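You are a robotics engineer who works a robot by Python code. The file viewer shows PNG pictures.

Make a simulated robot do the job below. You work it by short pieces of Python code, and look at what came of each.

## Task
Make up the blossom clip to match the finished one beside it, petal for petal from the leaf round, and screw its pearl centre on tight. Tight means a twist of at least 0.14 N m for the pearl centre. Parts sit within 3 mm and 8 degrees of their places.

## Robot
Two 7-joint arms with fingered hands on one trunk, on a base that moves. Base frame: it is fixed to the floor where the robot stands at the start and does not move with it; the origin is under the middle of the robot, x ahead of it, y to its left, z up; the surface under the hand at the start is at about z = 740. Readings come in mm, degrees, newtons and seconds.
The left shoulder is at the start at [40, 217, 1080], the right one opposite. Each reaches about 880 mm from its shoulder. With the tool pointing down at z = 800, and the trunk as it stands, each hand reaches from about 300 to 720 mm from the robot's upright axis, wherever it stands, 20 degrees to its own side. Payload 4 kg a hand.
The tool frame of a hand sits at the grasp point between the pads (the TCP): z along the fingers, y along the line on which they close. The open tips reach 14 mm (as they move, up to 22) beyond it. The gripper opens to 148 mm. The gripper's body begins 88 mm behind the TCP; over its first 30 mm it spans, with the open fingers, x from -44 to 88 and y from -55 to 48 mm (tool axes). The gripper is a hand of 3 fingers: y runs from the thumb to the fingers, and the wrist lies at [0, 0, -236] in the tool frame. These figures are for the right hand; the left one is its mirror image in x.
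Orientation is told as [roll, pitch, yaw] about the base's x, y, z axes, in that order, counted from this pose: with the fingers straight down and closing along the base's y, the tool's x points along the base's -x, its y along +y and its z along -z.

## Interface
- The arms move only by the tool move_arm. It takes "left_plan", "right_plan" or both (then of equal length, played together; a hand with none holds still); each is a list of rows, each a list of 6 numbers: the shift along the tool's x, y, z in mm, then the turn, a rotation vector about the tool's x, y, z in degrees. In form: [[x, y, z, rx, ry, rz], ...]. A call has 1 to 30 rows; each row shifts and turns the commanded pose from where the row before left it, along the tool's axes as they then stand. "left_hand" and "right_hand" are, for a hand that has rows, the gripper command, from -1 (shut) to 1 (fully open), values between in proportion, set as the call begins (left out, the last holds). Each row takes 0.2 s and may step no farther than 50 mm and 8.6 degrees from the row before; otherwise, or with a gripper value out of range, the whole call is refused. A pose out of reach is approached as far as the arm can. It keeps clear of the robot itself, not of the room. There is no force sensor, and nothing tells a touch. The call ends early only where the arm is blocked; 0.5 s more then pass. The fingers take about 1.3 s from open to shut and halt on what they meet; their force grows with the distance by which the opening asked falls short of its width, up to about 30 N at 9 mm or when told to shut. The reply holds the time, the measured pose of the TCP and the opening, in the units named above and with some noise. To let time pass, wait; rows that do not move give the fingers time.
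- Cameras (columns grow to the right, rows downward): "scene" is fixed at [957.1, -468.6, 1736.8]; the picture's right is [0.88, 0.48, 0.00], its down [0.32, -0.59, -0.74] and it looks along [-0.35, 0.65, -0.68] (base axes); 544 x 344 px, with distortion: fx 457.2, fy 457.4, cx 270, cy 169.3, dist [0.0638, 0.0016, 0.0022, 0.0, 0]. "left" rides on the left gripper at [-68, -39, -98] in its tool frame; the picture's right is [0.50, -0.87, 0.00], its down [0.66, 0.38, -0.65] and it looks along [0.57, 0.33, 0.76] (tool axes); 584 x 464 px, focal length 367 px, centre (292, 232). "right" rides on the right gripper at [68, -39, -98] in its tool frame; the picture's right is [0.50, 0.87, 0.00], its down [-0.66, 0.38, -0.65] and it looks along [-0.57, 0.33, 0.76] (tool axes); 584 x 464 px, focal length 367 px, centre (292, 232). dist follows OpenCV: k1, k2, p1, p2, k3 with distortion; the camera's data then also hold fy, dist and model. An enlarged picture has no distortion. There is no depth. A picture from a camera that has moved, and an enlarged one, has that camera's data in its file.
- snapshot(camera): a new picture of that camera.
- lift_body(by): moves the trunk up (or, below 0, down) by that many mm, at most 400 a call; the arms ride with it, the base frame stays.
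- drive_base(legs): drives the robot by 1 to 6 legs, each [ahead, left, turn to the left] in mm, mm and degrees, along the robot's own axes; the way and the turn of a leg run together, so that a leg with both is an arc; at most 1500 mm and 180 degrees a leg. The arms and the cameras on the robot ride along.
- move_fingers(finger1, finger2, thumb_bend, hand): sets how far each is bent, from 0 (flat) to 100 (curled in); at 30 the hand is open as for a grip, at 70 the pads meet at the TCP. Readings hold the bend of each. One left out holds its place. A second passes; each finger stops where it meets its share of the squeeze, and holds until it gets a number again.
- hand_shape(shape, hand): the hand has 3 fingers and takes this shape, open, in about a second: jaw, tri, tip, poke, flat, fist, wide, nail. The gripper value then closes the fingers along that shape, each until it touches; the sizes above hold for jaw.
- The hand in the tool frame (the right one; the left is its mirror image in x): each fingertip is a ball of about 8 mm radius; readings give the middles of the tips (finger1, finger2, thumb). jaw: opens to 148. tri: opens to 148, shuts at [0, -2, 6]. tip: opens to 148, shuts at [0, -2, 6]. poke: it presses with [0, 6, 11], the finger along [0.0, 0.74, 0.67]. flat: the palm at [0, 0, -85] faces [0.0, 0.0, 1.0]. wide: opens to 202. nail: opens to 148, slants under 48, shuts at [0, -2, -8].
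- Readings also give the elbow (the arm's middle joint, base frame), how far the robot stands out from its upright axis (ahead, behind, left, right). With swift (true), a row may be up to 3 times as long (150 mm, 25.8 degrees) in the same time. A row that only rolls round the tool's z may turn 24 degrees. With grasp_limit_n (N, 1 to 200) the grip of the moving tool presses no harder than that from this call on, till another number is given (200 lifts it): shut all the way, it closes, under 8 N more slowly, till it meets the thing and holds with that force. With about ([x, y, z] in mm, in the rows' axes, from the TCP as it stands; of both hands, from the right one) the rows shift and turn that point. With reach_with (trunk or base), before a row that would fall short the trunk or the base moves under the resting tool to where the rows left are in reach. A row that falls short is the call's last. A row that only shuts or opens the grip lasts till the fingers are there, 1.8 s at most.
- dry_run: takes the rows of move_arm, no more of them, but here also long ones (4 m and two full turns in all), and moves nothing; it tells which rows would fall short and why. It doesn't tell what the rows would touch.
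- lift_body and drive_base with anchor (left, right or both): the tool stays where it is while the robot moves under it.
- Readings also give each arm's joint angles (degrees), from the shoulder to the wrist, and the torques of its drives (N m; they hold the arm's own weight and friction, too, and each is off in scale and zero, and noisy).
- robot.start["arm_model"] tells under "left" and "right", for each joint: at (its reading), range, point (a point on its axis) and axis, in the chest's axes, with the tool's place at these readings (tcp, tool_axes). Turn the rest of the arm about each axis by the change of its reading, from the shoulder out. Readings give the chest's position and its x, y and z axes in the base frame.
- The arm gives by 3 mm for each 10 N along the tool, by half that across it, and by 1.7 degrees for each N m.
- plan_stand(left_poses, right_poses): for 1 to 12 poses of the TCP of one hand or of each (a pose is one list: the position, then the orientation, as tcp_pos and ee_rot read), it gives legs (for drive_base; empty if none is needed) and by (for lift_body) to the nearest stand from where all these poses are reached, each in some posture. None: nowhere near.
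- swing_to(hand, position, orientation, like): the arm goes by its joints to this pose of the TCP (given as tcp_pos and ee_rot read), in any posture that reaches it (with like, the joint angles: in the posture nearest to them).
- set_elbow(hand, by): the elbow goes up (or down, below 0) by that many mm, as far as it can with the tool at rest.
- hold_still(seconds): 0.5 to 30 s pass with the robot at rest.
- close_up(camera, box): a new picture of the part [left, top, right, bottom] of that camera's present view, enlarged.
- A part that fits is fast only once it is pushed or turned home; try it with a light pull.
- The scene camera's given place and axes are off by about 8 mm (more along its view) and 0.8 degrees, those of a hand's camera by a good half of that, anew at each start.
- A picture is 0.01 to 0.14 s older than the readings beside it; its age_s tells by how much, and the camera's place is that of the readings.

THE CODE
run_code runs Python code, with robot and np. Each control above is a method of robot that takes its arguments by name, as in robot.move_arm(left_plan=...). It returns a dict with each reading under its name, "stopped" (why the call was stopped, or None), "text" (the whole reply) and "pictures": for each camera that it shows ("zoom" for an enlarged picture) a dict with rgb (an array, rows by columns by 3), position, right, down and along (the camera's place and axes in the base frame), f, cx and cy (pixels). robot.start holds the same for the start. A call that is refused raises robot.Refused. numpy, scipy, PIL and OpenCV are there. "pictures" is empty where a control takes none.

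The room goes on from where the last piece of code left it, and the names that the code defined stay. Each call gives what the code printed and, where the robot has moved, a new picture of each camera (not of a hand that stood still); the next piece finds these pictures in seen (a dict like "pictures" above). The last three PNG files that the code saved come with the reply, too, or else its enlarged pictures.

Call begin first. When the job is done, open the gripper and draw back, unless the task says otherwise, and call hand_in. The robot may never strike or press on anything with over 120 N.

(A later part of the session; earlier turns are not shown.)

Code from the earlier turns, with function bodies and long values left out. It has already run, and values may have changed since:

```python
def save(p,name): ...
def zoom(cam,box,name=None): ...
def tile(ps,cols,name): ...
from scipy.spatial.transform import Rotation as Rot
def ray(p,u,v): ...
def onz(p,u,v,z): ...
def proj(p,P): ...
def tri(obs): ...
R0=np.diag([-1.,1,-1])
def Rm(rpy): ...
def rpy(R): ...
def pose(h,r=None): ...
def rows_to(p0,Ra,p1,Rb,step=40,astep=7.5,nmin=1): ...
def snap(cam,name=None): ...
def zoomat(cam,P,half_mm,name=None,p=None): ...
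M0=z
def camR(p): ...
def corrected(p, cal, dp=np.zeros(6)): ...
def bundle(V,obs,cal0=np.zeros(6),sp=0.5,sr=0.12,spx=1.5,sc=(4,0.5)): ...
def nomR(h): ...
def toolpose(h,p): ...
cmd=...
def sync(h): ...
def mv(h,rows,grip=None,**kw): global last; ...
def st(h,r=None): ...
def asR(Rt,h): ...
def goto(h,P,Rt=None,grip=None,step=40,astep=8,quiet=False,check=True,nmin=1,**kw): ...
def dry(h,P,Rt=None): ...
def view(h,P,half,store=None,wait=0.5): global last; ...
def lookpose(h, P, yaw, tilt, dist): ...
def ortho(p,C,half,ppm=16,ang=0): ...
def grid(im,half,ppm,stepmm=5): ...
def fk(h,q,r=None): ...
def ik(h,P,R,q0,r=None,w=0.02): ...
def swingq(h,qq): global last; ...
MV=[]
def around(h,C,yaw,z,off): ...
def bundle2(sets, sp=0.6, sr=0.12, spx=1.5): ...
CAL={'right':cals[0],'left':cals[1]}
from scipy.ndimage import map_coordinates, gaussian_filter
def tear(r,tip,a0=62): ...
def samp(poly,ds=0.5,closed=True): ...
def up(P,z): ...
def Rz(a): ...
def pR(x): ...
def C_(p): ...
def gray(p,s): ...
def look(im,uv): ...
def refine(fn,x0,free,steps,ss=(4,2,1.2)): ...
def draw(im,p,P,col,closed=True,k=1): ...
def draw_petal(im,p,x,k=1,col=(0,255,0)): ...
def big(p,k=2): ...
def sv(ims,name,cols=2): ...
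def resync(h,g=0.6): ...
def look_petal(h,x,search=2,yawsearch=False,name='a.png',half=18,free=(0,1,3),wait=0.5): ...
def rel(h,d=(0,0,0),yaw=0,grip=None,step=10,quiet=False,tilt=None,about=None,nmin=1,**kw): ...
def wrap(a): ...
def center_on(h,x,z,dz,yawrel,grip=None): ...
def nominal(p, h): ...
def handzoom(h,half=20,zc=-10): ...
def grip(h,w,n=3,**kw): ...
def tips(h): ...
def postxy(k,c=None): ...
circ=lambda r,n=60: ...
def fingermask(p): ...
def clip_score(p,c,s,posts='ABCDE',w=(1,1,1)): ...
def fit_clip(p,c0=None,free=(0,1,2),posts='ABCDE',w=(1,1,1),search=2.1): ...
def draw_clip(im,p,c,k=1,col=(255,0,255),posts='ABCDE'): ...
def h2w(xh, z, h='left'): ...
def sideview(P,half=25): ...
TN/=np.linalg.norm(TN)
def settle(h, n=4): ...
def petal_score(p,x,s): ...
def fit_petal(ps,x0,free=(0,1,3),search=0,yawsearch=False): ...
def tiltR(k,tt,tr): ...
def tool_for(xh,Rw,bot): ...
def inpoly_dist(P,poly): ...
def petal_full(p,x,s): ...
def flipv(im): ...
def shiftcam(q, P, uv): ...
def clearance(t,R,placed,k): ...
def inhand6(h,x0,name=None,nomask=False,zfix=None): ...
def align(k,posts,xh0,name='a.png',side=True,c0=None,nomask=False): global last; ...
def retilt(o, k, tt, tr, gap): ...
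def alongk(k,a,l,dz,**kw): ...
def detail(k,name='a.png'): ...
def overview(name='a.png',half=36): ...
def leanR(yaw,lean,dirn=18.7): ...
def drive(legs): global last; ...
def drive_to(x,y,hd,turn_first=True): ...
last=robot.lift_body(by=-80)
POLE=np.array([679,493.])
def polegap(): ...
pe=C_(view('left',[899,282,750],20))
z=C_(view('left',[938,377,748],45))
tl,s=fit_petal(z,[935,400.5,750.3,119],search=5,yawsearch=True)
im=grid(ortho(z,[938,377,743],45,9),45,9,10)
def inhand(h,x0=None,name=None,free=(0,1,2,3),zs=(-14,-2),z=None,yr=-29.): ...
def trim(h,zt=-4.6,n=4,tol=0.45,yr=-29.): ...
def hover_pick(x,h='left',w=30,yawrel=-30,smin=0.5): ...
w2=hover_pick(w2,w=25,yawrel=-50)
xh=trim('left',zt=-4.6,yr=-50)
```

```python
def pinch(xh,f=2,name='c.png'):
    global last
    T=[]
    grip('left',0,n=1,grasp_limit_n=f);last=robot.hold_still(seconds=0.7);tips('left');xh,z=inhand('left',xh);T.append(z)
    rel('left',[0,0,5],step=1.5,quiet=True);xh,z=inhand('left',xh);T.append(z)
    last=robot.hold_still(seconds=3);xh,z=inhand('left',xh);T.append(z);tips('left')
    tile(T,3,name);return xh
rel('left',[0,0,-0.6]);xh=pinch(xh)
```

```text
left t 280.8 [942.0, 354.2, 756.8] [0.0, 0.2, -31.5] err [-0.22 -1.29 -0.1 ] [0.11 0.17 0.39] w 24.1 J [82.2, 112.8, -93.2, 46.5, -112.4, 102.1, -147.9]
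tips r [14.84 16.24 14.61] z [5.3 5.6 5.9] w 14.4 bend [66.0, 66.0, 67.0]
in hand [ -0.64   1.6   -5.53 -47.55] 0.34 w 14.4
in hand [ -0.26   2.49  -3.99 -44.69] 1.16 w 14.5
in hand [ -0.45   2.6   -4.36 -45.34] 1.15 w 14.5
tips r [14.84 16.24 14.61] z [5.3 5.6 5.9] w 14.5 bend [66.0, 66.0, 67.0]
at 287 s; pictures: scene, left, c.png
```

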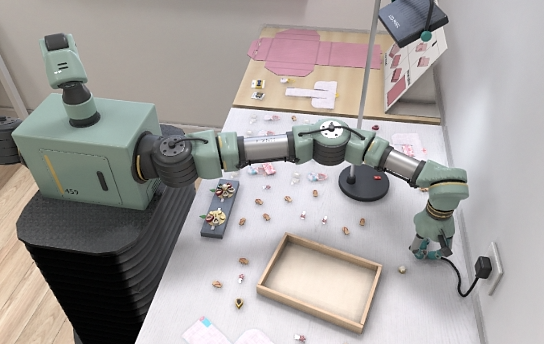

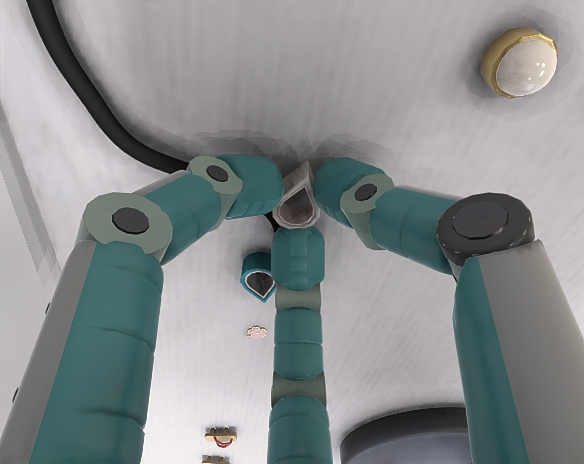

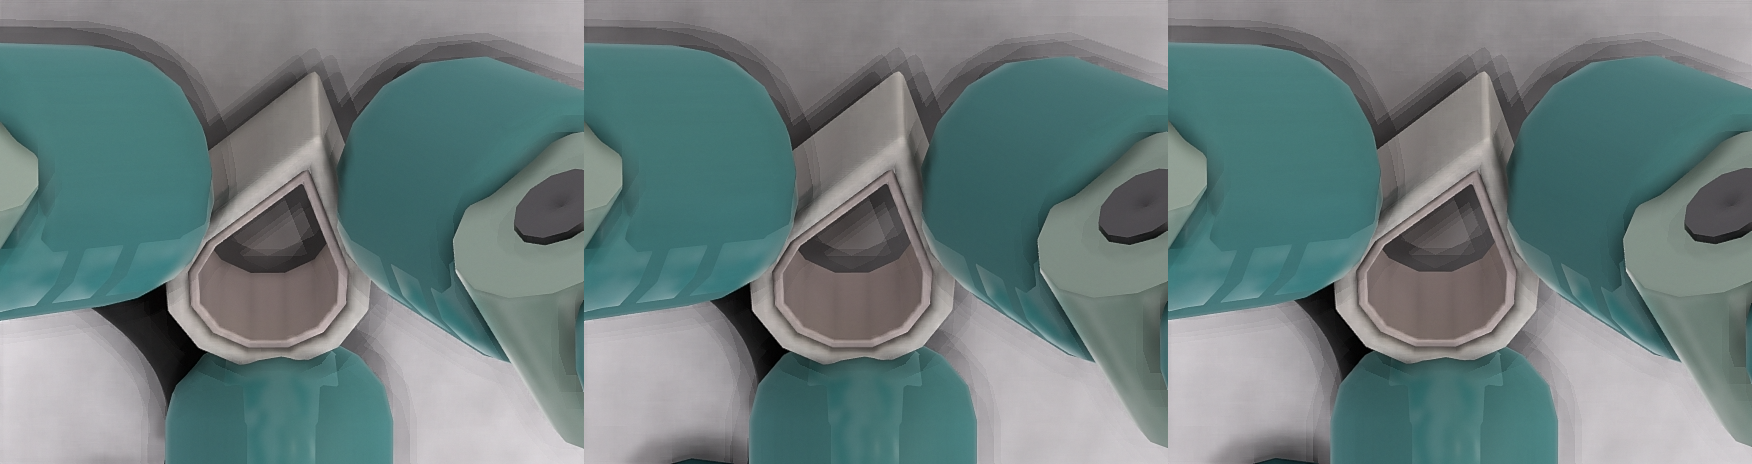

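```python
rel('left',[0,0,12],step=3);xh,z=inhand('left',xh)
goto('left',[872,362,775],[0,0,10],step=12);polegap();xh,z=inhand('left',xh,name='c.png')
def put_down(xh,w=30):
    global last
    # lower until the petal's bottom is on the table, by the mean of two readings
    zs=[]
    for dz in (-4,-3):
        rel('left',[0,0,dz],quiet=True);zs.append(last['left_tcp_pos'][2]-cmd['left'][0][2])
    zt=750.3-xh[2]-0.3
    rel('left',[0,0,zt-(cmd['left'][0][2]+np.mean(zs))],step=2)
    grip('left',w,n=6);tips('left')
    xh2,z=inhand('left',xh,name='b.png');xw=h2w(np.r_[xh2,0,0],z)
    rel('left',[0,0,25],step=5,quiet=True)
    return np.r_[xw[:2],750.3,xw[3]]
w2=put_down(xh)
w2,s,z=look_petal('left',w2,search=3,half=22,yawsearch=True)
```

```text
left t 288.0 [942.5, 355.5, 771.7] [0.0, 0.2, -31.6] err [ 0.28  0.01 -2.2 ] [0.11 0.17 0.29] w 14.5 J [78.6, 112.9, -89.3, 46.1, -112.6, 104.0, -149.2]
in hand [ -0.53   2.64  -4.44 -44.83] 1.12 w 14.5
left t 289.7 [869.6, 362.1, 773.9] [0.0, 0.0, 10.2] err [-2.4  0.1 -1.1] [-0.  -0.   0.2] w 14.5 J [86.1, 128.0, -88.7, 74.2, -121.6, 107.9, -95.9]
elbow [ 592.4  420.8 1014.1] pole gap [113.  87.]
in hand [ -0.6    2.72  -4.53 -45.09] 1.1 w 14.5
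left t 292.3 [870.1, 361.7, 755.3] [-0.1, 0.1, 10.1] err [-1.9  -0.3  -1.28] [-0.12  0.08  0.1 ] w 14.3 J [88.4, 127.6, -91.9, 73.7, -121.3, 105.6, -95.1]
tips r [22.87 23.45 22.8 ] z [5.9 6.  5.6] w 29.8 bend [62.0, 62.0, 62.0]
in hand [ -0.25   2.01  -3.02 -45.27] 1.3 w 29.8
petal [868.57 364.52 750.3  -35.22] score 1.28 rel [ -1.54   2.95 -29.48] tool [870.11 361.57 779.78] in tool [ 0.85  3.16 29.48] yaw rel -45.28
at 297 s; pictures: scene, left, c.png, b.png, a.png
```

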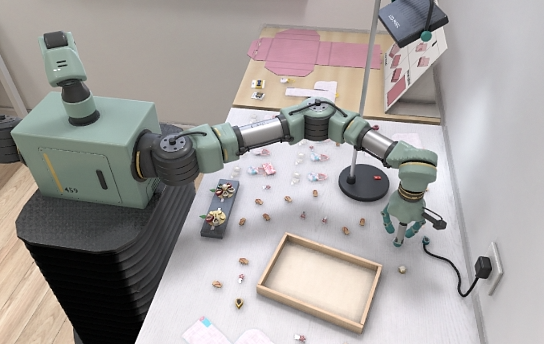

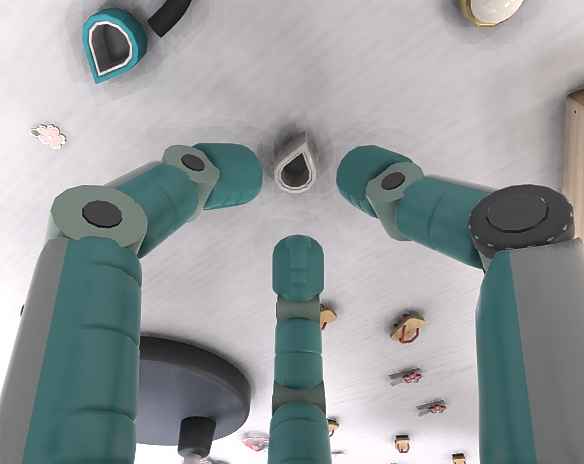

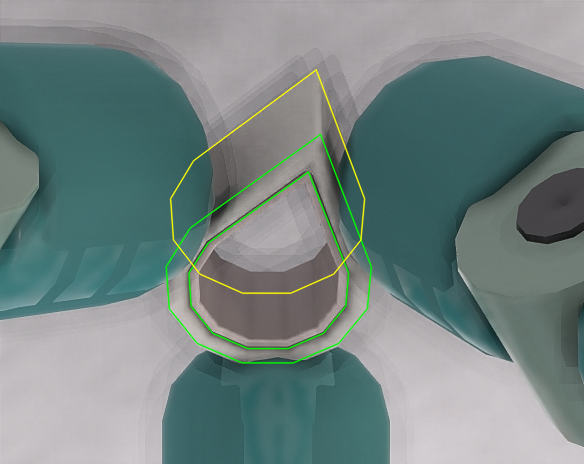

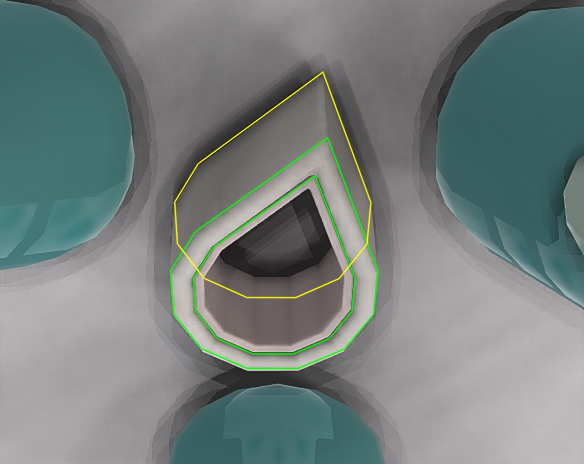

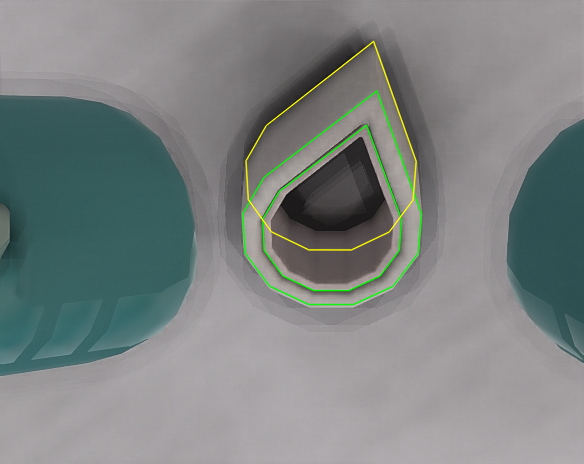

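```python
last=robot.set_elbow(hand='left',by=100);sync('left');polegap();st('left')
w2,s,z=look_petal('left',w2,search=3,half=22)
center_on('left',w2,z,20,-30);w2,s,z=look_petal('left',w2,search=2.4,half=22)
center_on('left',w2,z,9,-30);xh=trim('left',zt=-4.3);polegap()
xh=pinch(xh)
```

```text
elbow [ 608.2  392.2 1114.4] pole gap [123. 108.]
left t 298.2 [871.2, 363.0, 780.0] [0.0, 0.1, 10.1] err [0. 0. 0.] [0. 0. 0.] w 29.5 J [55.6, 127.1, -94.7, 73.8, -81.2, 78.5, -90.8]
petal [868.55 364.53 750.3  -35.25] score 1.29 rel [ -1.5    3.04 -29.45] tool [870.05 361.49 779.75] in tool [ 0.8   3.24 29.46] yaw rel -45.3
left t 299.5 [870.0, 365.4, 772.1] [0.0, 0.2, -5.3] err [ 0.3  -0.64  1.55] [ 0.01  0.1  -0.1 ] w 29.5 J [57.0, 126.7, -96.3, 73.3, -81.5, 78.0, -106.5]
petal [869.01 363.34 750.3  -34.2 ] score 1.22 rel [ -0.74  -0.34 -20.92] tool [869.75 363.68 771.22] in tool [ 0.61 -0.41 20.93] yaw rel -28.88
left t 300.9 [870.2, 363.6, 757.5] [0.1, 0.2, -4.0] err [ 1.23 -2.1  -1.12] [0.11 0.09 0.08] w 29.5 J [58.3, 126.1, -98.2, 73.8, -81.5, 76.0, -103.8]
in hand [  1.15  -0.52  -5.7  -30.63] 1.29 w 29.5
in hand [  1.41  -0.32  -5.29 -30.61] 1.28 w 29.5
in hand [  0.1   -0.19  -4.2  -30.55] 1.27 w 29.5
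elbow [ 614.9  389.5 1102. ] pole gap [122. 109.]
tips r [14.45 15.98 14.5 ] z [5.9 5.2 5. ] w 14.9 bend [66.0, 65.0, 66.0]
in hand [ -1.67   2.06  -5.45 -31.28] 1.12 w 14.9
in hand [ -1.71   2.08  -5.47 -31.12] 1.07 w 14.9
in hand [ -0.68   1.7   -4.46 -32.53] 1.09 w 14.8
tips r [14.45 15.98 14.5 ] z [5.9 5.2 5. ] w 14.8 bend [66.0, 66.0, 66.0]
at 308 s; pictures: scene, left, a.png, b.png, c.png
```

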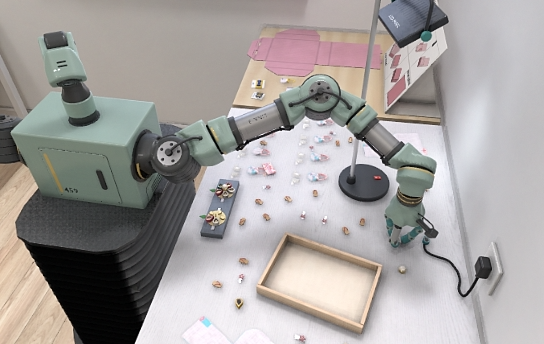

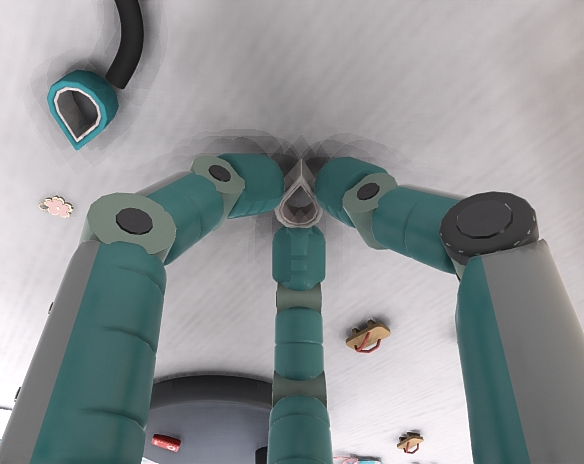

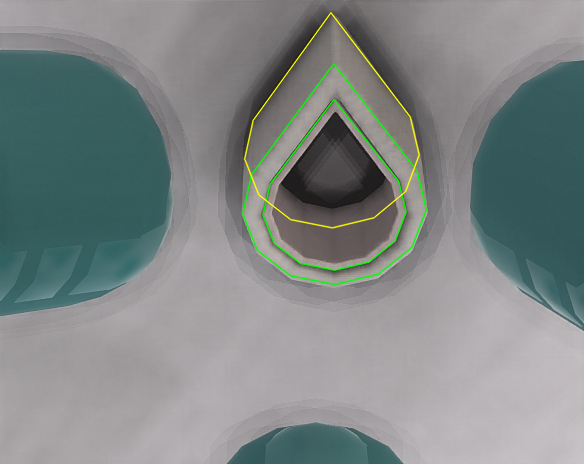

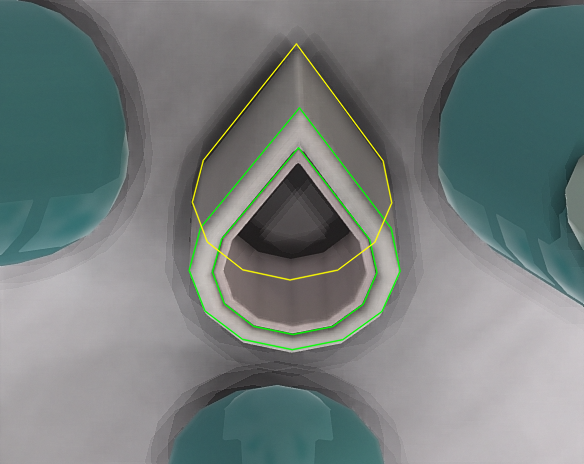

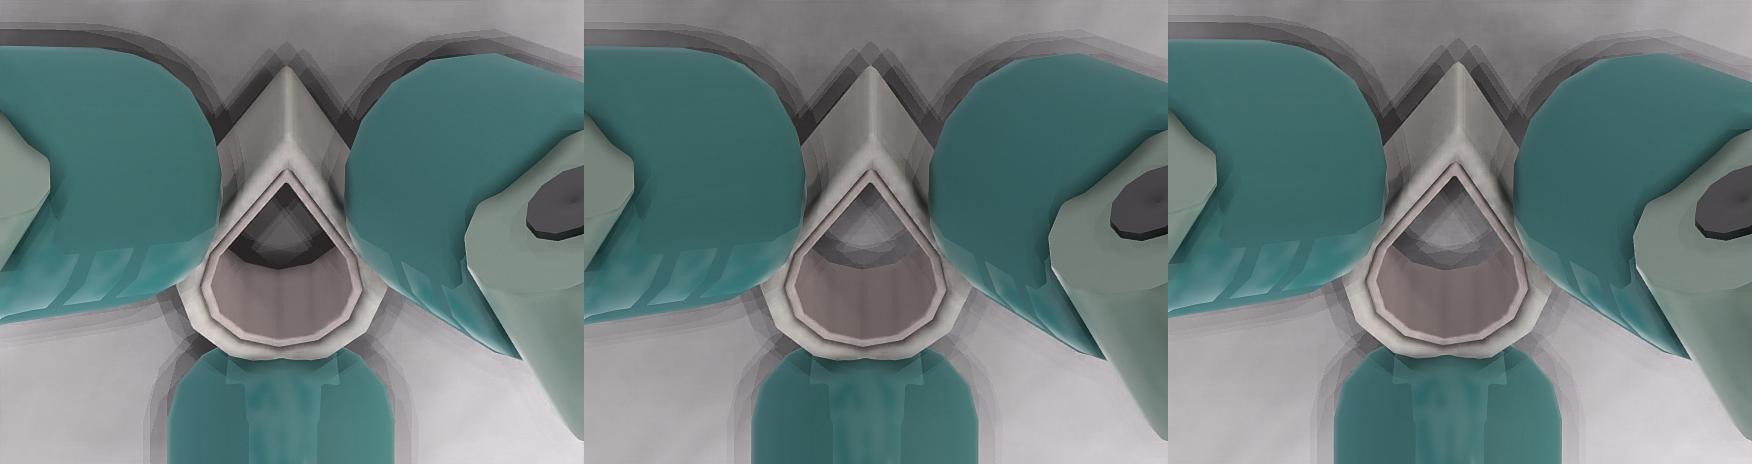

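```python
rel('left',[0,0,75],step=12);xh,z=inhand('left',xh);polegap()
FAR=list(last['robot x, y, heading'])
drive([[60,-300,0]]);xh,z=inhand('left',xh)
goto('left',[533,188,815],[0,0,50],step=20);polegap()
goto('left',[533,188,772],None,step=10);xh,z=inhand('left',xh)
w2=put_down(xh);w2,s,z=look_petal('left',w2,search=3,half=22)
```

```text
left t 309.9 [871.2, 365.6, 836.2] [0.1, 0.2, -4.1] err [ 0.9   0.44 -0.38] [ 0.11  0.09 -0.02] w 14.8 J [49.2, 130.2, -87.9, 72.0, -79.5, 85.0, -110.1]
in hand [ -0.51   1.65  -4.23 -32.56] 1.1 w 14.8
elbow [ 600.6  381.2 1144.5] pole gap [137. 115.]
[-121.5, -40.5, -72.3] None [-118.8, -41.1, 1004.2] [602.5, 216.0, 836.9] [332.5, 232.5, 1146.0]
in hand [ -0.25   1.51  -3.85 -32.78] 1.17 w 13.4
left t 314.4 [532.3, 187.7, 816.1] [0.2, 0.0, 50.0] err [-0.7 -0.3  1.1] [ 0.13  0.15 -0.  ] w 13.4 J [48.4, 139.0, -90.4, 95.8, -78.5, 71.5, -39.3]
elbow [ 290.6  253.2 1175. ] pole gap [456. 337.]
left t 315.8 [534.3, 188.7, 771.6] [0.3, 0.1, 49.9] err [ 1.3  0.7 -0.4] [ 0.12  0.29 -0.1 ] w 13.0 J [51.5, 135.8, -96.1, 96.1, -79.9, 65.8, -35.8]
in hand [ -0.22   2.06  -4.12 -33.76] 1.1 w 13.0
left t 318.6 [533.7, 188.6, 755.3] [0.2, 0.0, 49.9] err [0.7  0.6  0.53] [ 0.13  0.15 -0.1 ] w 13.3 J [53.5, 134.7, -97.9, 96.3, -81.7, 64.7, -34.0]
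tips r [22.76 22.92 23.  ] z [5.8 5.5 5.9] w 29.5 bend [62.0, 62.0, 62.0]
in hand [ -0.74   1.89  -2.91 -30.87] 1.27 w 29.5
petal [528.12 186.28 750.3   19.76] score 1.19 rel [ -2.89  -1.16 -29.11] tool [531.01 187.44 779.41] in tool [ 2.66  1.3  29.13] yaw rel -30.22
at 323 s; pictures: scene, right, left, b.png, a.png
```

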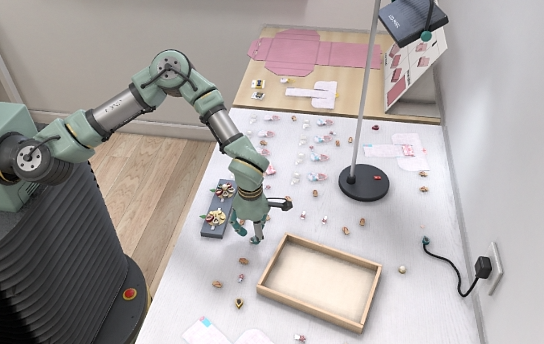

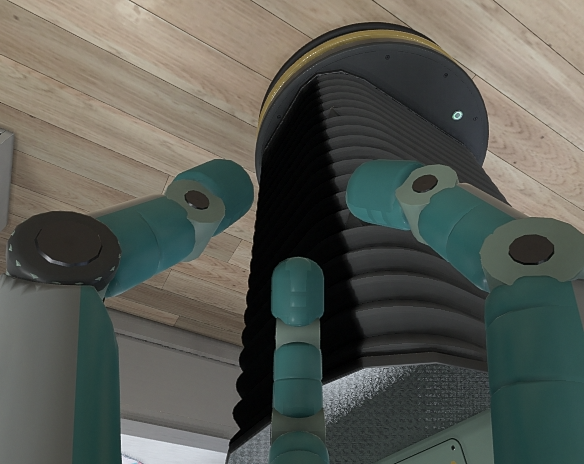

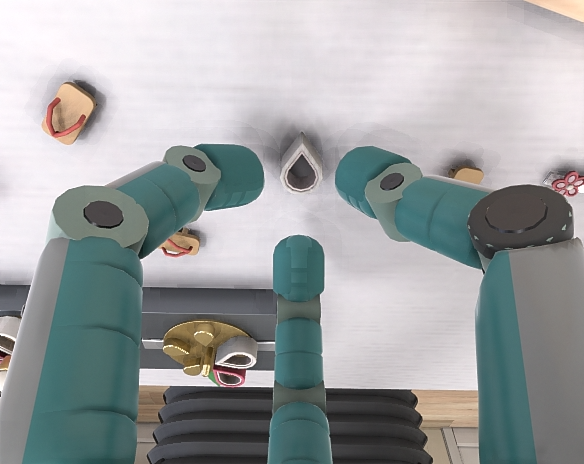

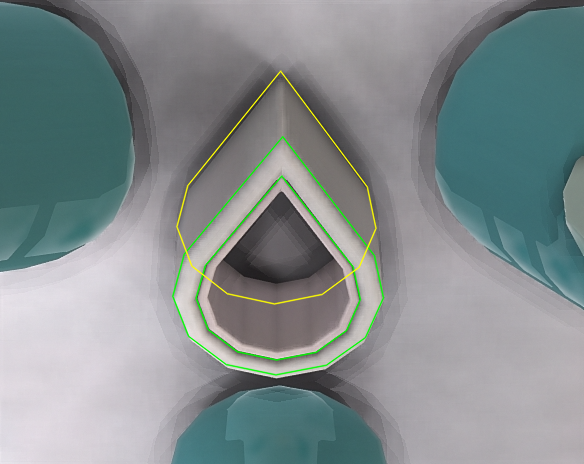

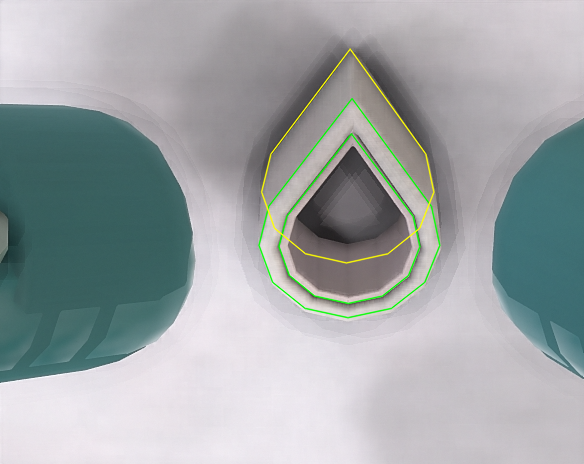

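```python
goto('left',[531,187,850]);goto('left',[625,190,850],[0,0,100]);polegap()
def go_far():
    drive_to(FAR[0]-40*TN[0],FAR[1]-40*TN[1],last['robot x, y, heading'][2]);polegap()
    drive_to(FAR[0],FAR[1],last['robot x, y, heading'][2]);polegap()
go_far()
goto('left',[915,360,840],[0,0,152]);polegap()
tl=hover_pick(tl,w=25,smin=0.45);polegap()
xh=trim('left',zt=-4.4);tips('left')
```

```text
left t 323.6 [530.0, 187.9, 850.2] [0.2, 0.0, 49.9] err [-1.   0.9  0.2] [ 0.13  0.15 -0.1 ] w 29.4 J [45.5, 141.7, -86.4, 95.2, -76.5, 75.7, -42.8]
left t 325.6 [623.0, 189.9, 850.4] [0.2, -0.1, 100.1] err [-2.  -0.1  0.4] [0.06 0.21 0.1 ] w 29.4 J [38.4, 127.4, -84.6, 68.1, -69.9, 82.9, -7.5]
elbow [ 353.4  199.1 1163.2] pole gap [439. 304.]
[114.6, 101.3, -72.1] None [113.5, 98.2, 1005.8] [855.9, 329.6, 850.4] [588.5, 338.2, 1162.0]
axis to table edge 221.15667230940977
elbow [ 588.5  338.2 1162. ] pole gap [179. 157.]
[143.4, 112.0, -72.0] None [149.3, 108.7, 1004.5] [892.6, 338.7, 847.7] [624.1, 346.4, 1159.0]
axis to table edge 190.44623084589728
elbow [ 624.1  346.4 1159. ] pole gap [157. 147.]
left t 331.4 [914.5, 360.3, 841.6] [0.2, -0.1, 152.2] err [-0.5  0.3  1.6] [-0.13  0.18  0.2 ] w 29.4 J [34.1, 122.5, -89.3, 56.6, -61.1, 83.7, 34.8]
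elbow [ 645.9  328.7 1148.2] pole gap [168. 159.]
left t 332.7 [936.8, 400.7, 803.5] [0.0, 0.2, 152.1] err [ 1.79 -2.01  3.2 ] [-0.09 -0.18  0.05] w 23.9 J [42.3, 113.1, -101.0, 37.9, -59.3, 88.9, 22.7]
petal [934.99 403.17 750.3  123.33] score 1.37 rel [ -1.14   1.15 -52.02] tool [936.13 402.02 802.32] in tool [-1.83 -0.42 52.01] yaw rel -28.83
left t 334.4 [935.5, 401.5, 770.3] [0.0, 0.0, 153.1] err [ 1.63 -2.36  0.02] [-0.    0.   -0.12] w 24.0 J [46.8, 111.7, -106.3, 39.3, -57.7, 84.5, 25.7]
petal [935.59 402.92 750.3  123.5 ] score 1.23 rel [  0.92  -0.59 -20.99] tool [934.68 403.51 771.29] in tool [ 1.04  0.14 20.99] yaw rel -29.64
left t 335.8 [935.5, 401.4, 761.1] [-0.1, -0.1, 153.6] err [ 0.72 -1.87  2.31] [0.13 0.05 0.02] w 24.0 J [48.6, 110.8, -108.7, 38.9, -57.0, 83.4, 26.4]
elbow [ 674.9  325.1 1067.4] pole gap [168. 159.]
in hand [  0.54  -0.4   -6.81 -30.35] 1.46 w 24.0
in hand [ -0.35  -0.05  -4.86 -30.29] 1.46 w 24.0
in hand [  0.19  -0.66  -4.31 -30.34] 1.45 w 24.0
tips r [21.07 19.38 20.2 ] z [5.9 5.8 6.4] w 24.0 bend [63.0, 63.0, 64.0]
at 337 s; pictures: scene, right, left, a.png, b.png
```

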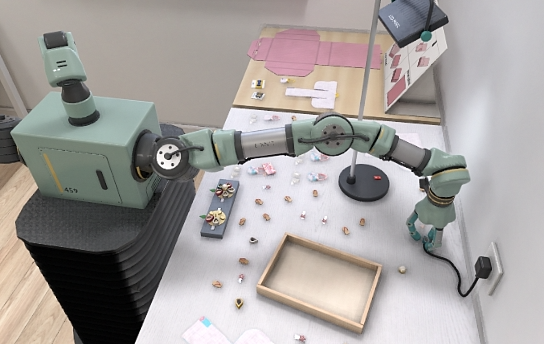

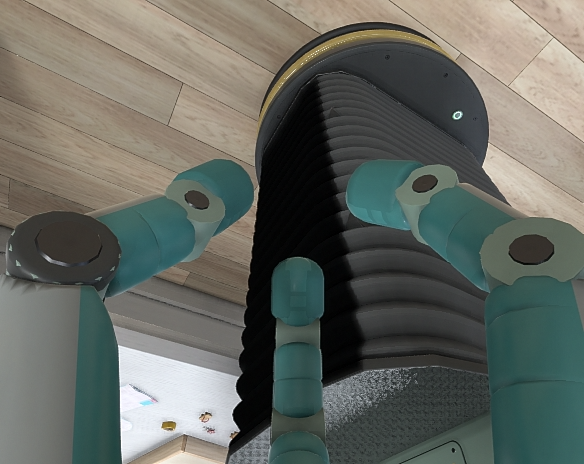

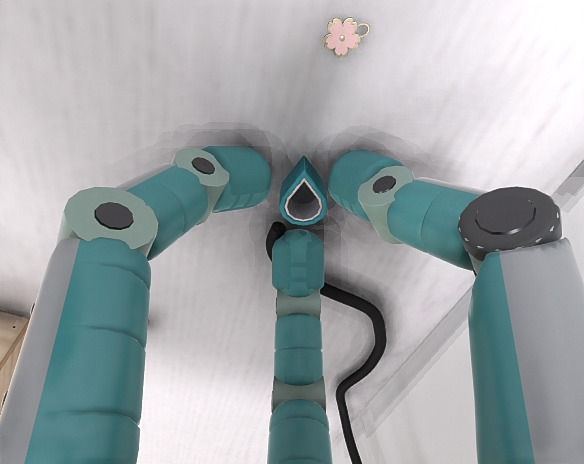

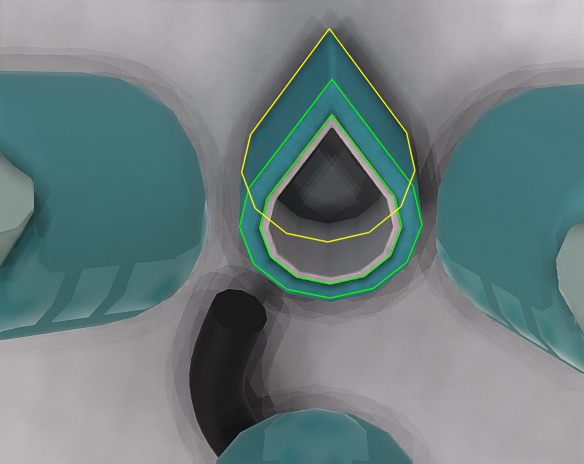

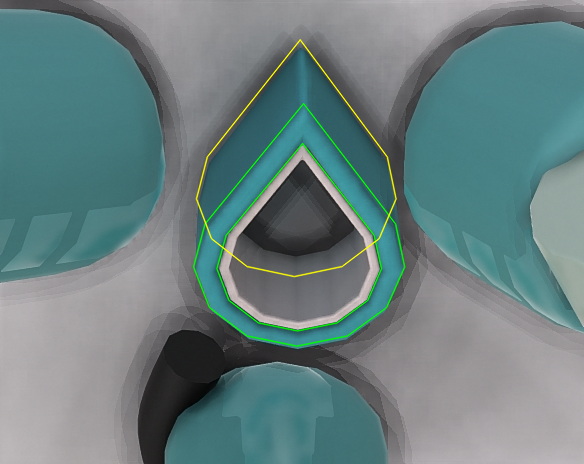

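```python
xh=pinch(xh)
```

```text
tips r [15.34 16.06 15.81] z [6.7 5.9 5.8] w 14.7 bend [66.0, 66.0, 66.0]
in hand [ -0.09   1.04  -4.86 -29.5 ] 1.25 w 14.7
in hand [  0.12   0.94  -4.58 -29.49] 1.19 w 14.7
in hand [  0.1    0.95  -4.6  -29.54] 1.19 w 14.7
tips r [15.34 16.06 15.81] z [6.7 5.9 5.8] w 14.7 bend [66.0, 66.0, 66.0]
at 343 s; pictures: scene, left, c.png
```

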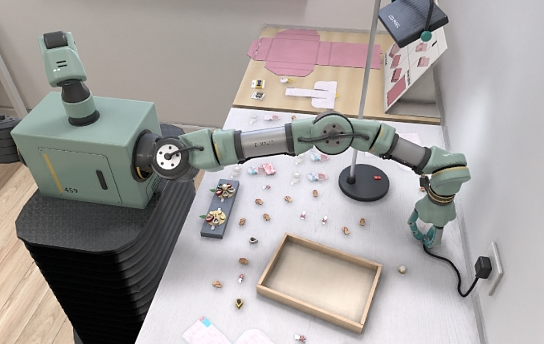

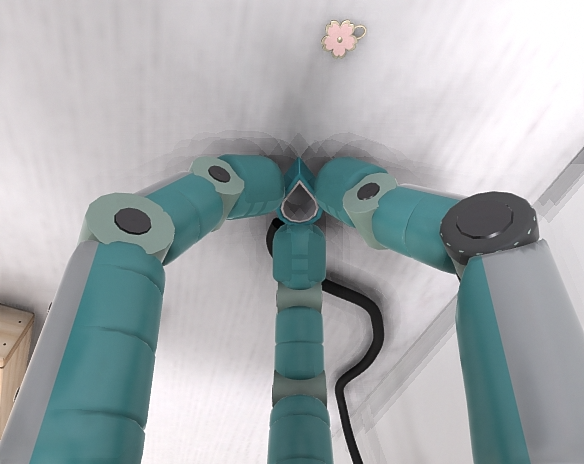

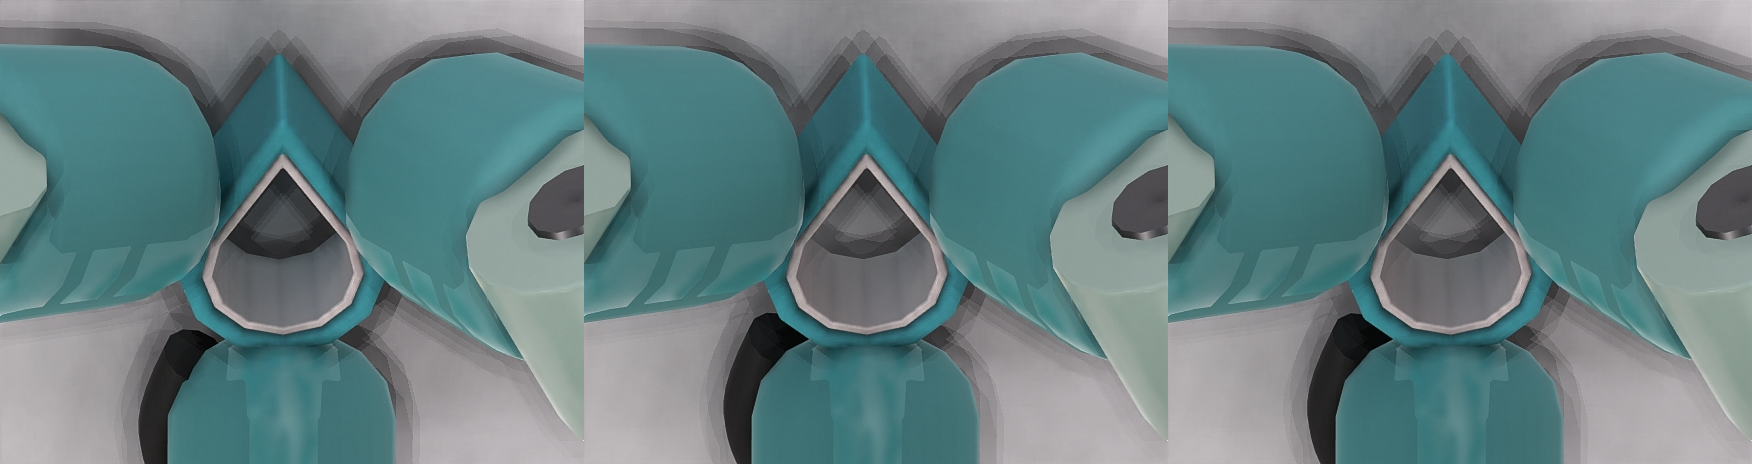

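```python
rel('left',[-10,-10,75],step=12);xh,z=inhand('left',xh);polegap()
drive([[70,-400,0]]);xh,z=inhand('left',xh)
goto('left',[455,86,825],[0,0,60],step=20);polegap()
goto('left',[455,86,772],None,step=10);xh,z=inhand('left',xh)
tl=put_down(xh);tl,s,z=look_petal('left',tl,search=3,half=22)
```

```text
left t 344.6 [924.9, 390.0, 838.0] [-0.2, -0.1, 153.6] err [-0.22 -3.3   1.65] [0.22 0.   0.02] w 14.7 J [37.7, 118.6, -93.7, 45.4, -62.3, 89.5, 27.8]
in hand [  0.02   1.02  -4.75 -29.16] 1.04 w 14.7
elbow [ 656.4  330.1 1123.6] pole gap [164. 153.]
[-221.2, -83.9, -71.9] None [-220.4, -82.5, 1006.6] [556.7, 203.2, 836.1] [285.1, 139.4, 1124.2]
in hand [  0.04   1.    -4.73 -29.52] 1.1 w 14.7
left t 350.1 [453.3, 87.1, 828.1] [-0.1, -0.3, 60.0] err [-1.7  1.1  3.1] [ 0.21 -0.24 -0.  ] w 14.7 J [40.8, 134.9, -80.8, 95.6, -76.5, 72.2, -23.1]
elbow [ 214.   177.  1183.7] pole gap [562. 463.]
left t 351.7 [453.3, 86.1, 773.6] [0.0, -0.1, 60.0] err [-1.7  0.1  1.6] [ 0.09 -0.05  0.  ] w 14.7 J [43.6, 130.6, -87.3, 96.7, -78.0, 64.7, -18.1]
in hand [ -0.18   1.1   -5.05 -29.97] 1.02 w 14.7
left t 354.6 [452.7, 85.8, 755.2] [-0.1, -0.2, 60.0] err [-2.3  -0.2   2.45] [ 0.12 -0.19 -0.  ] w 15.4 J [45.5, 129.2, -89.8, 96.8, -79.5, 62.8, -16.3]
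tips r [22.51 21.28 23.1 ] z [5.8 5.9 6.4] w 30.1 bend [62.0, 62.0, 62.0]
in hand [  1.21   0.34  -1.32 -29.25] 1.41 w 30.1
petal [451.66  84.45 750.3   31.04] score 1.18 rel [ -1.88   0.41 -30.09] tool [453.54  84.03 780.39] in tool [ 0.59  1.82 30.09] yaw rel -29.17
at 359 s; pictures: scene, right, left, b.png, a.png
```

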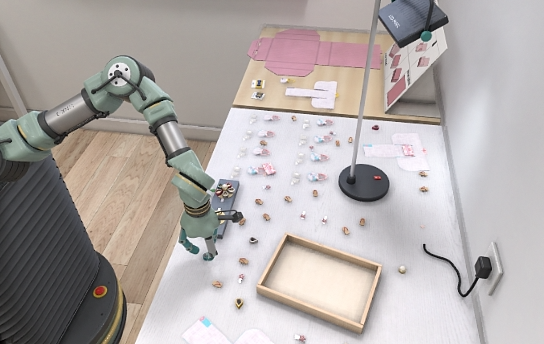

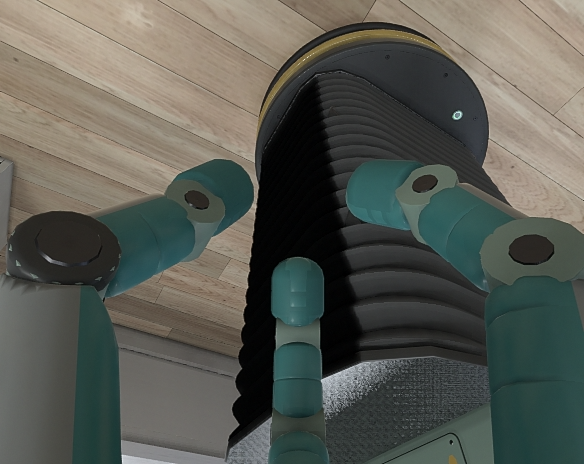

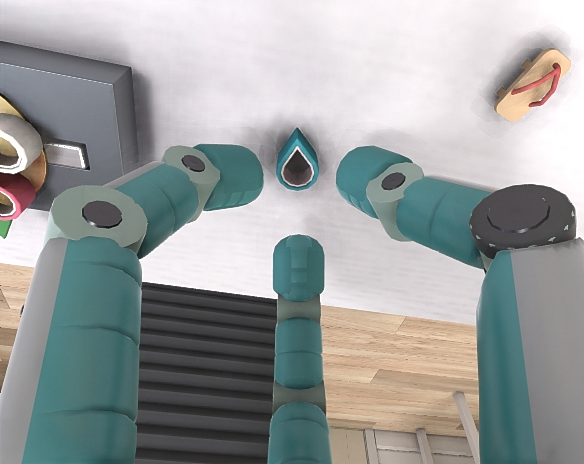

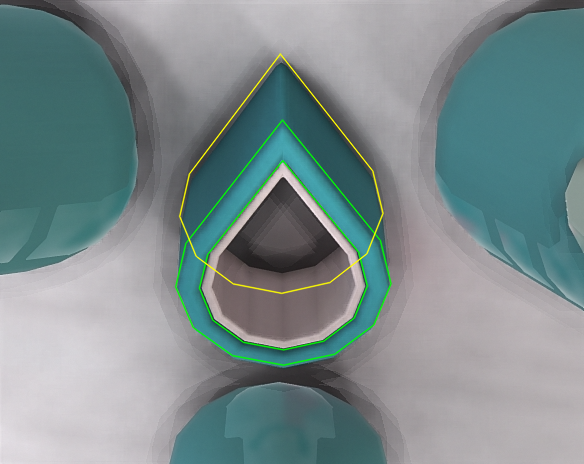

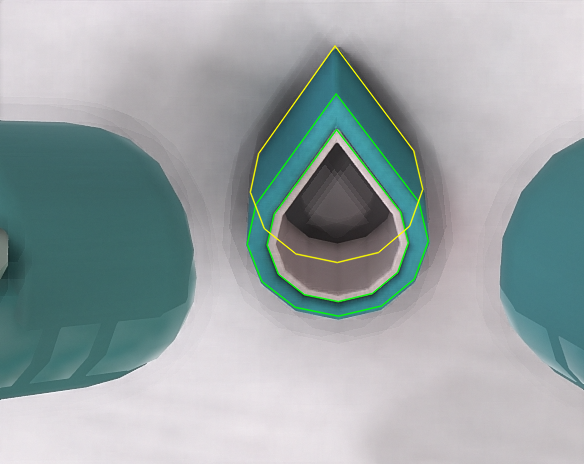

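```python
goto('left',[452,86,850]);goto('left',[510,140,850],[0,0,0]);polegap()
go_far()
pl=np.array([901,283,750.]);EV=[]
for y in (0,120,200):
    goto('left',*around('left',pl,y,805,15),grip=-0.45,grasp_limit_n=200);polegap();view('left',pl,16,EV)
tile(EV,3,'a.png')
```

```text
left t 359.5 [449.7, 84.6, 853.4] [-0.1, -0.2, 60.2] err [-2.3 -1.4  3.4] [ 0.12 -0.19  0.2 ] w 30.1 J [39.0, 137.2, -78.0, 95.8, -75.1, 75.0, -24.8]
left t 361.7 [507.9, 139.9, 852.1] [0.1, 0.2, -0.3] err [-2.1 -0.1  2.1] [ 0.1  0.2 -0.3] w 30.1 J [43.4, 129.6, -81.1, 73.5, -78.5, 86.6, -103.1]
elbow [ 238.9  174.7 1160. ] pole gap [543. 391.]
[107.2, 107.0, -71.5] None [109.6, 102.1, 1000.4] [837.4, 327.8, 853.3] [568.7, 363.5, 1157.2]
axis to table edge 226.33657341183616
elbow [ 568.7  363.5 1157.2] pole gap [170. 142.]
[152.3, 108.8, -71.9] None [150.2, 106.8, 999.2] [878.3, 332.1, 854.1] [609.4, 366.2, 1157.3]
axis to table edge 183.04350581437063
elbow [ 609.4  366.2 1157.3] pole gap [145. 134.]
left t 367.5 [913.4, 275.0, 802.8] [0.2, 0.3, 0.1] err [-0.61 -0.54 -2.2 ] [0.2 0.3 0.1] w 40.8 J [40.8, 119.7, -78.1, 70.0, -79.5, 82.5, -95.4]
elbow [ 653.8  337.1 1120.5] pole gap [158. 158.]
left t 371.5 [901.8, 299.2, 804.2] [0.1, 0.1, 120.0] err [ 0.84  1.2  -0.8 ] [-0.14  0.04 -0.  ] w 40.8 J [36.0, 123.0, -83.1, 71.9, -68.7, 75.6, 21.0]
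elbow [ 641.6  335.5 1143. ] pole gap [162. 161.]
left t 374.6 [888.0, 285.6, 803.8] [0.0, -0.2, -160.0] err [ 1.78  0.04 -1.2 ] [-0.07  0.19  0.  ] w 40.8 J [25.5, 125.8, -82.8, 77.7, -56.3, 66.9, 101.3]
elbow [ 640.4  309.5 1174.1] pole gap [188. 186.]
at 375 s; pictures: scene, right, left, a.png
```

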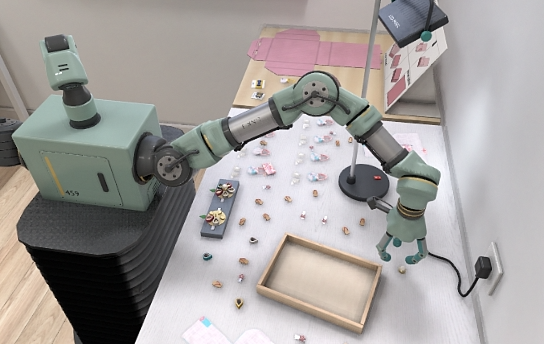

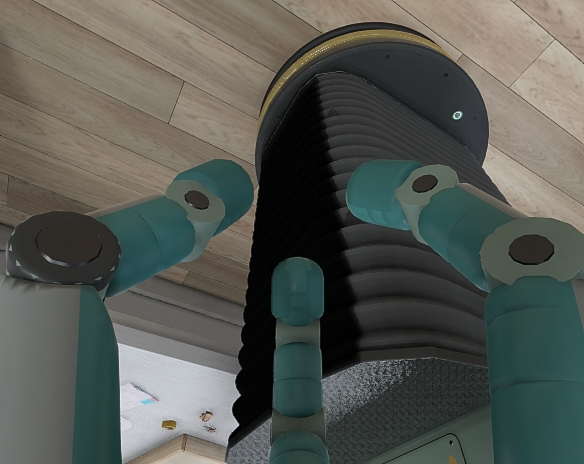

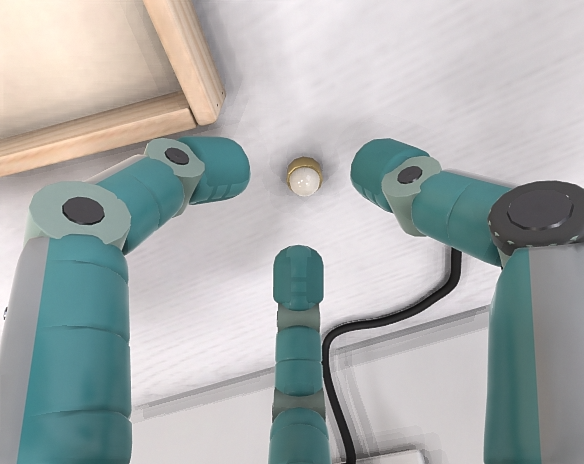

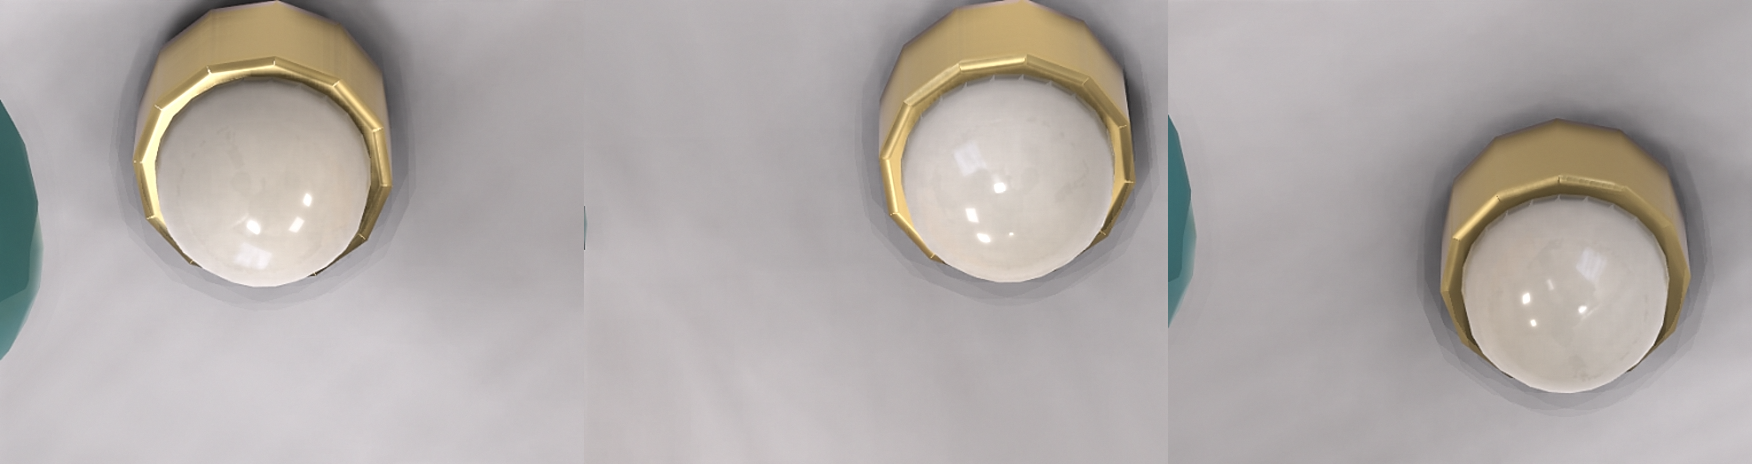

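```python
EC=[C_(p) for p in EV]
dome,r1=tri([(EC[0],264,180),(EC[1],424,176),(EC[2],397,291)]);rim,r2=tri([(EC[0],262.5,172.5),(EC[1],423.5,170),(EC[2],398,284.5)]);print(dome,r1,rim,r2)
for p,rr,w,(u,v),(ub,vb) in zip(EC,(107,106,102),(258,255,250),((274,62),(440,58),(392,179)),((277,1),(440,0),(392,118))):
    d=(rim-p['position'])@p['along'];c=onz(p,u,v,rim[2]);o,dd=ray(p,ub,vb);t=((c-o)[:2]@dd[:2])/(dd[:2]@dd[:2])
    print('dome r',rr*d/p['f'],'cup r',w/2*d/p['f'],'vertex',c-rim,'foot z',(o+t*dd)[2])
M=C_(MV[0]);print(onz(M,330,250,780))
mv_=corrected(M0,CAL['right']);print('model dome',tri([(M,329,251),(mv_,351,270)]))
```

```text
[906.81 286.1  750.58] [0.33, 0.48, 0.41] [906.86 286.14 749.71] [0.27, 0.42, 0.38]
dome r 7.37141000808814 cup r 8.887027019096918 vertex [ 6.65 -5.23  0.  ] foot z 740.9127751481244
dome r 7.304531030410296 cup r 8.786110437521819 vertex [0.68 8.98 0.  ] foot z 741.5048233319674
dome r 7.251210710852347 cup r 8.886287635848465 vertex [-8.09  0.84  0.  ] foot z 741.2332366713865
[375.71 295.54 780.  ]
model dome (array([376.62, 295.95, 782.04]), [0.47, 0.47])
at 375 s; pictures: none, as the robot has not moved
```

```python
def goldch(p,s):
    k=('gold',s)
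    if k not in p:
        a=p['rgb'].astype(float);p[k]=gaussian_filter((a[...,0]-a[...,2])/(a[...,0]+a[...,2]+30),s)
    return p[k]
_c=circ(1,72)
def pearl_score(p,x,s):
    # x: centre of the dome, tilts
    R=Rot.from_rotvec([x[3],x[4],0],degrees=True).as_matrix() if len(x)>3 else np.eye(3);c=np.array(x[:3]);g=goldch(p,s);fm=fingermask(p)
    v=R.T@(p['position']-c);d=np.linalg.norm(v);e=max(1.5,s)*d/p['f'];vh=v[:2]/np.linalg.norm(v[:2]);sc=0
    def edge(Pi,Po):
        ui=proj(p,Pi@R.T+c);uo=proj(p,Po@R.T+c);return np.sum(np.tanh((look(g,ui)-look(g,uo))/0.08)*(1-look(fm,uo))*(1-look(fm,ui)))
    m=_c@vh>0.1;sc+=edge(up(_c[m]*(8.62-e),-9.9),up(_c[m]*(8.62+e),-9.9))
    m=_c@vh>0.0;sc+=edge(up(_c[m]*(7.3+e),-0.9),up(_c[m]*(7.3-e),-0.9))
    m=(_c@vh<0.1)&(_c@vh>-0.6);sc+=edge(up(_c[m]*(8.7-e),-1.1),up(_c[m]*(8.7+e),-1.1))
    return sc/72
def fit_pearl(p,x0,free=(0,1),search=2):
    x0=np.array(x0,float);fn=lambda x,s:pearl_score(p,x,s);free=list(free);c=[]
    for dx in np.arange(-search,search+.01,0.5):
        for dy in np.arange(-search,search+.01,0.5):
            y=x0.copy();y[0]+=dx;y[1]+=dy;c.append((fn(y,4),dx,dy,y))
    c.sort(key=lambda t:-t[0]);return refine(fn,c[0][3],free,np.array([.3,.3,.4,3,3])[free],ss=(4,2,1.5))
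def draw_pearl(im,p,x,k=1):
    R=Rot.from_rotvec([x[3],x[4],0],degrees=True).as_matrix() if len(x)>3 else np.eye(3)
    for r,z,col in((8.7,-1.1,(0,255,0)),(8.62,-9.9,(255,255,0)),(7.3,-0.9,(0,0,255))): draw(im,p,up(_c*r,z)@R.T+x[:3],col,k=k)
for p in EC: print(fit_pearl(p,dome),fit_pearl(p,dome,free=(0,1,2)))
def look_pearl(x,name='a.png',search=3):
    z0=view('left',x[:3]-[0,0,3],20);z=C_(z0);x2,s=fit_pearl(z,x,search=search);t,R=toolpose('left',z0);z['tool']=(t,R)
    print('pearl',x2,round(s,2),'rel',x2[:3]-t);im=z['rgb'].copy();draw_pearl(im,z,x2);sv([im],name);return x2,z
def pearl_inhand(x0,free=(0,1,2),name='b.png',search=2):
    z=handzoom('left');q=nominal(z,'left');x,s=fit_pearl(q,x0,free=free,search=search);print('pearl in hand',x,round(s,2),'w',last['left_gripper_width'])
    if name: im=z['rgb'].copy();draw_pearl(im,q,x);sv([im],name)
    return x,z
resync('left');goto('left',[dome[0],dome[1],805],[0,0,120],grip=30/74-1);goto('left',[dome[0],dome[1],775],step=15)
pl,z=look_pearl(dome);rel('left',pl+[0,0,7]-z['tool'][0]);ph,z=pearl_inhand([0,0,-7])
```

```text
(array([906.42, 285.96, 750.58]), np.float64(0.6521966096915441)) (array([906.74, 285.76, 751.33]), np.float64(0.6606809575190156))
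(array([906.72, 286.51, 750.58]), np.float64(0.7206668066069907)) (array([906.71, 286.52, 750.6 ]), np.float64(0.7206693830144167))
(array([907.35, 285.97, 750.58]), np.float64(0.6791194639327242)) (array([907.09, 286.  , 751.02]), np.float64(0.6816736234172563))
left t 377.5 [906.4, 285.7, 804.8] [-0.1, -0.2, 120.0] err [-0.41 -0.4  -0.2 ] [ 0.22  0.01 -0.  ] w 30.4 J [34.0, 122.2, -80.8, 71.8, -68.9, 75.6, 22.5]
left t 378.5 [906.9, 288.9, 774.7] [-0.2, -0.2, 120.1] err [ 0.09  2.8  -0.3 ] [ 0.27 -0.07  0.1 ] w 30.4 J [35.8, 119.9, -84.3, 72.1, -68.3, 71.6, 24.4]
pearl [906.78 286.59 750.58] 0.76 rel [  0.35  -1.52 -23.47]
left t 379.8 [907.0, 286.5, 757.4] [-0.2, -0.2, 120.1] err [-0.16  1.92 -1.13] [ 0.27 -0.07  0.1 ] w 30.4 J [38.2, 118.4, -86.1, 72.2, -69.7, 70.2, 26.0]
pearl in hand [-0.17  0.47 -6.85] 0.73 w 30.4
at 380 s; pictures: scene, left, a.png, b.png
```

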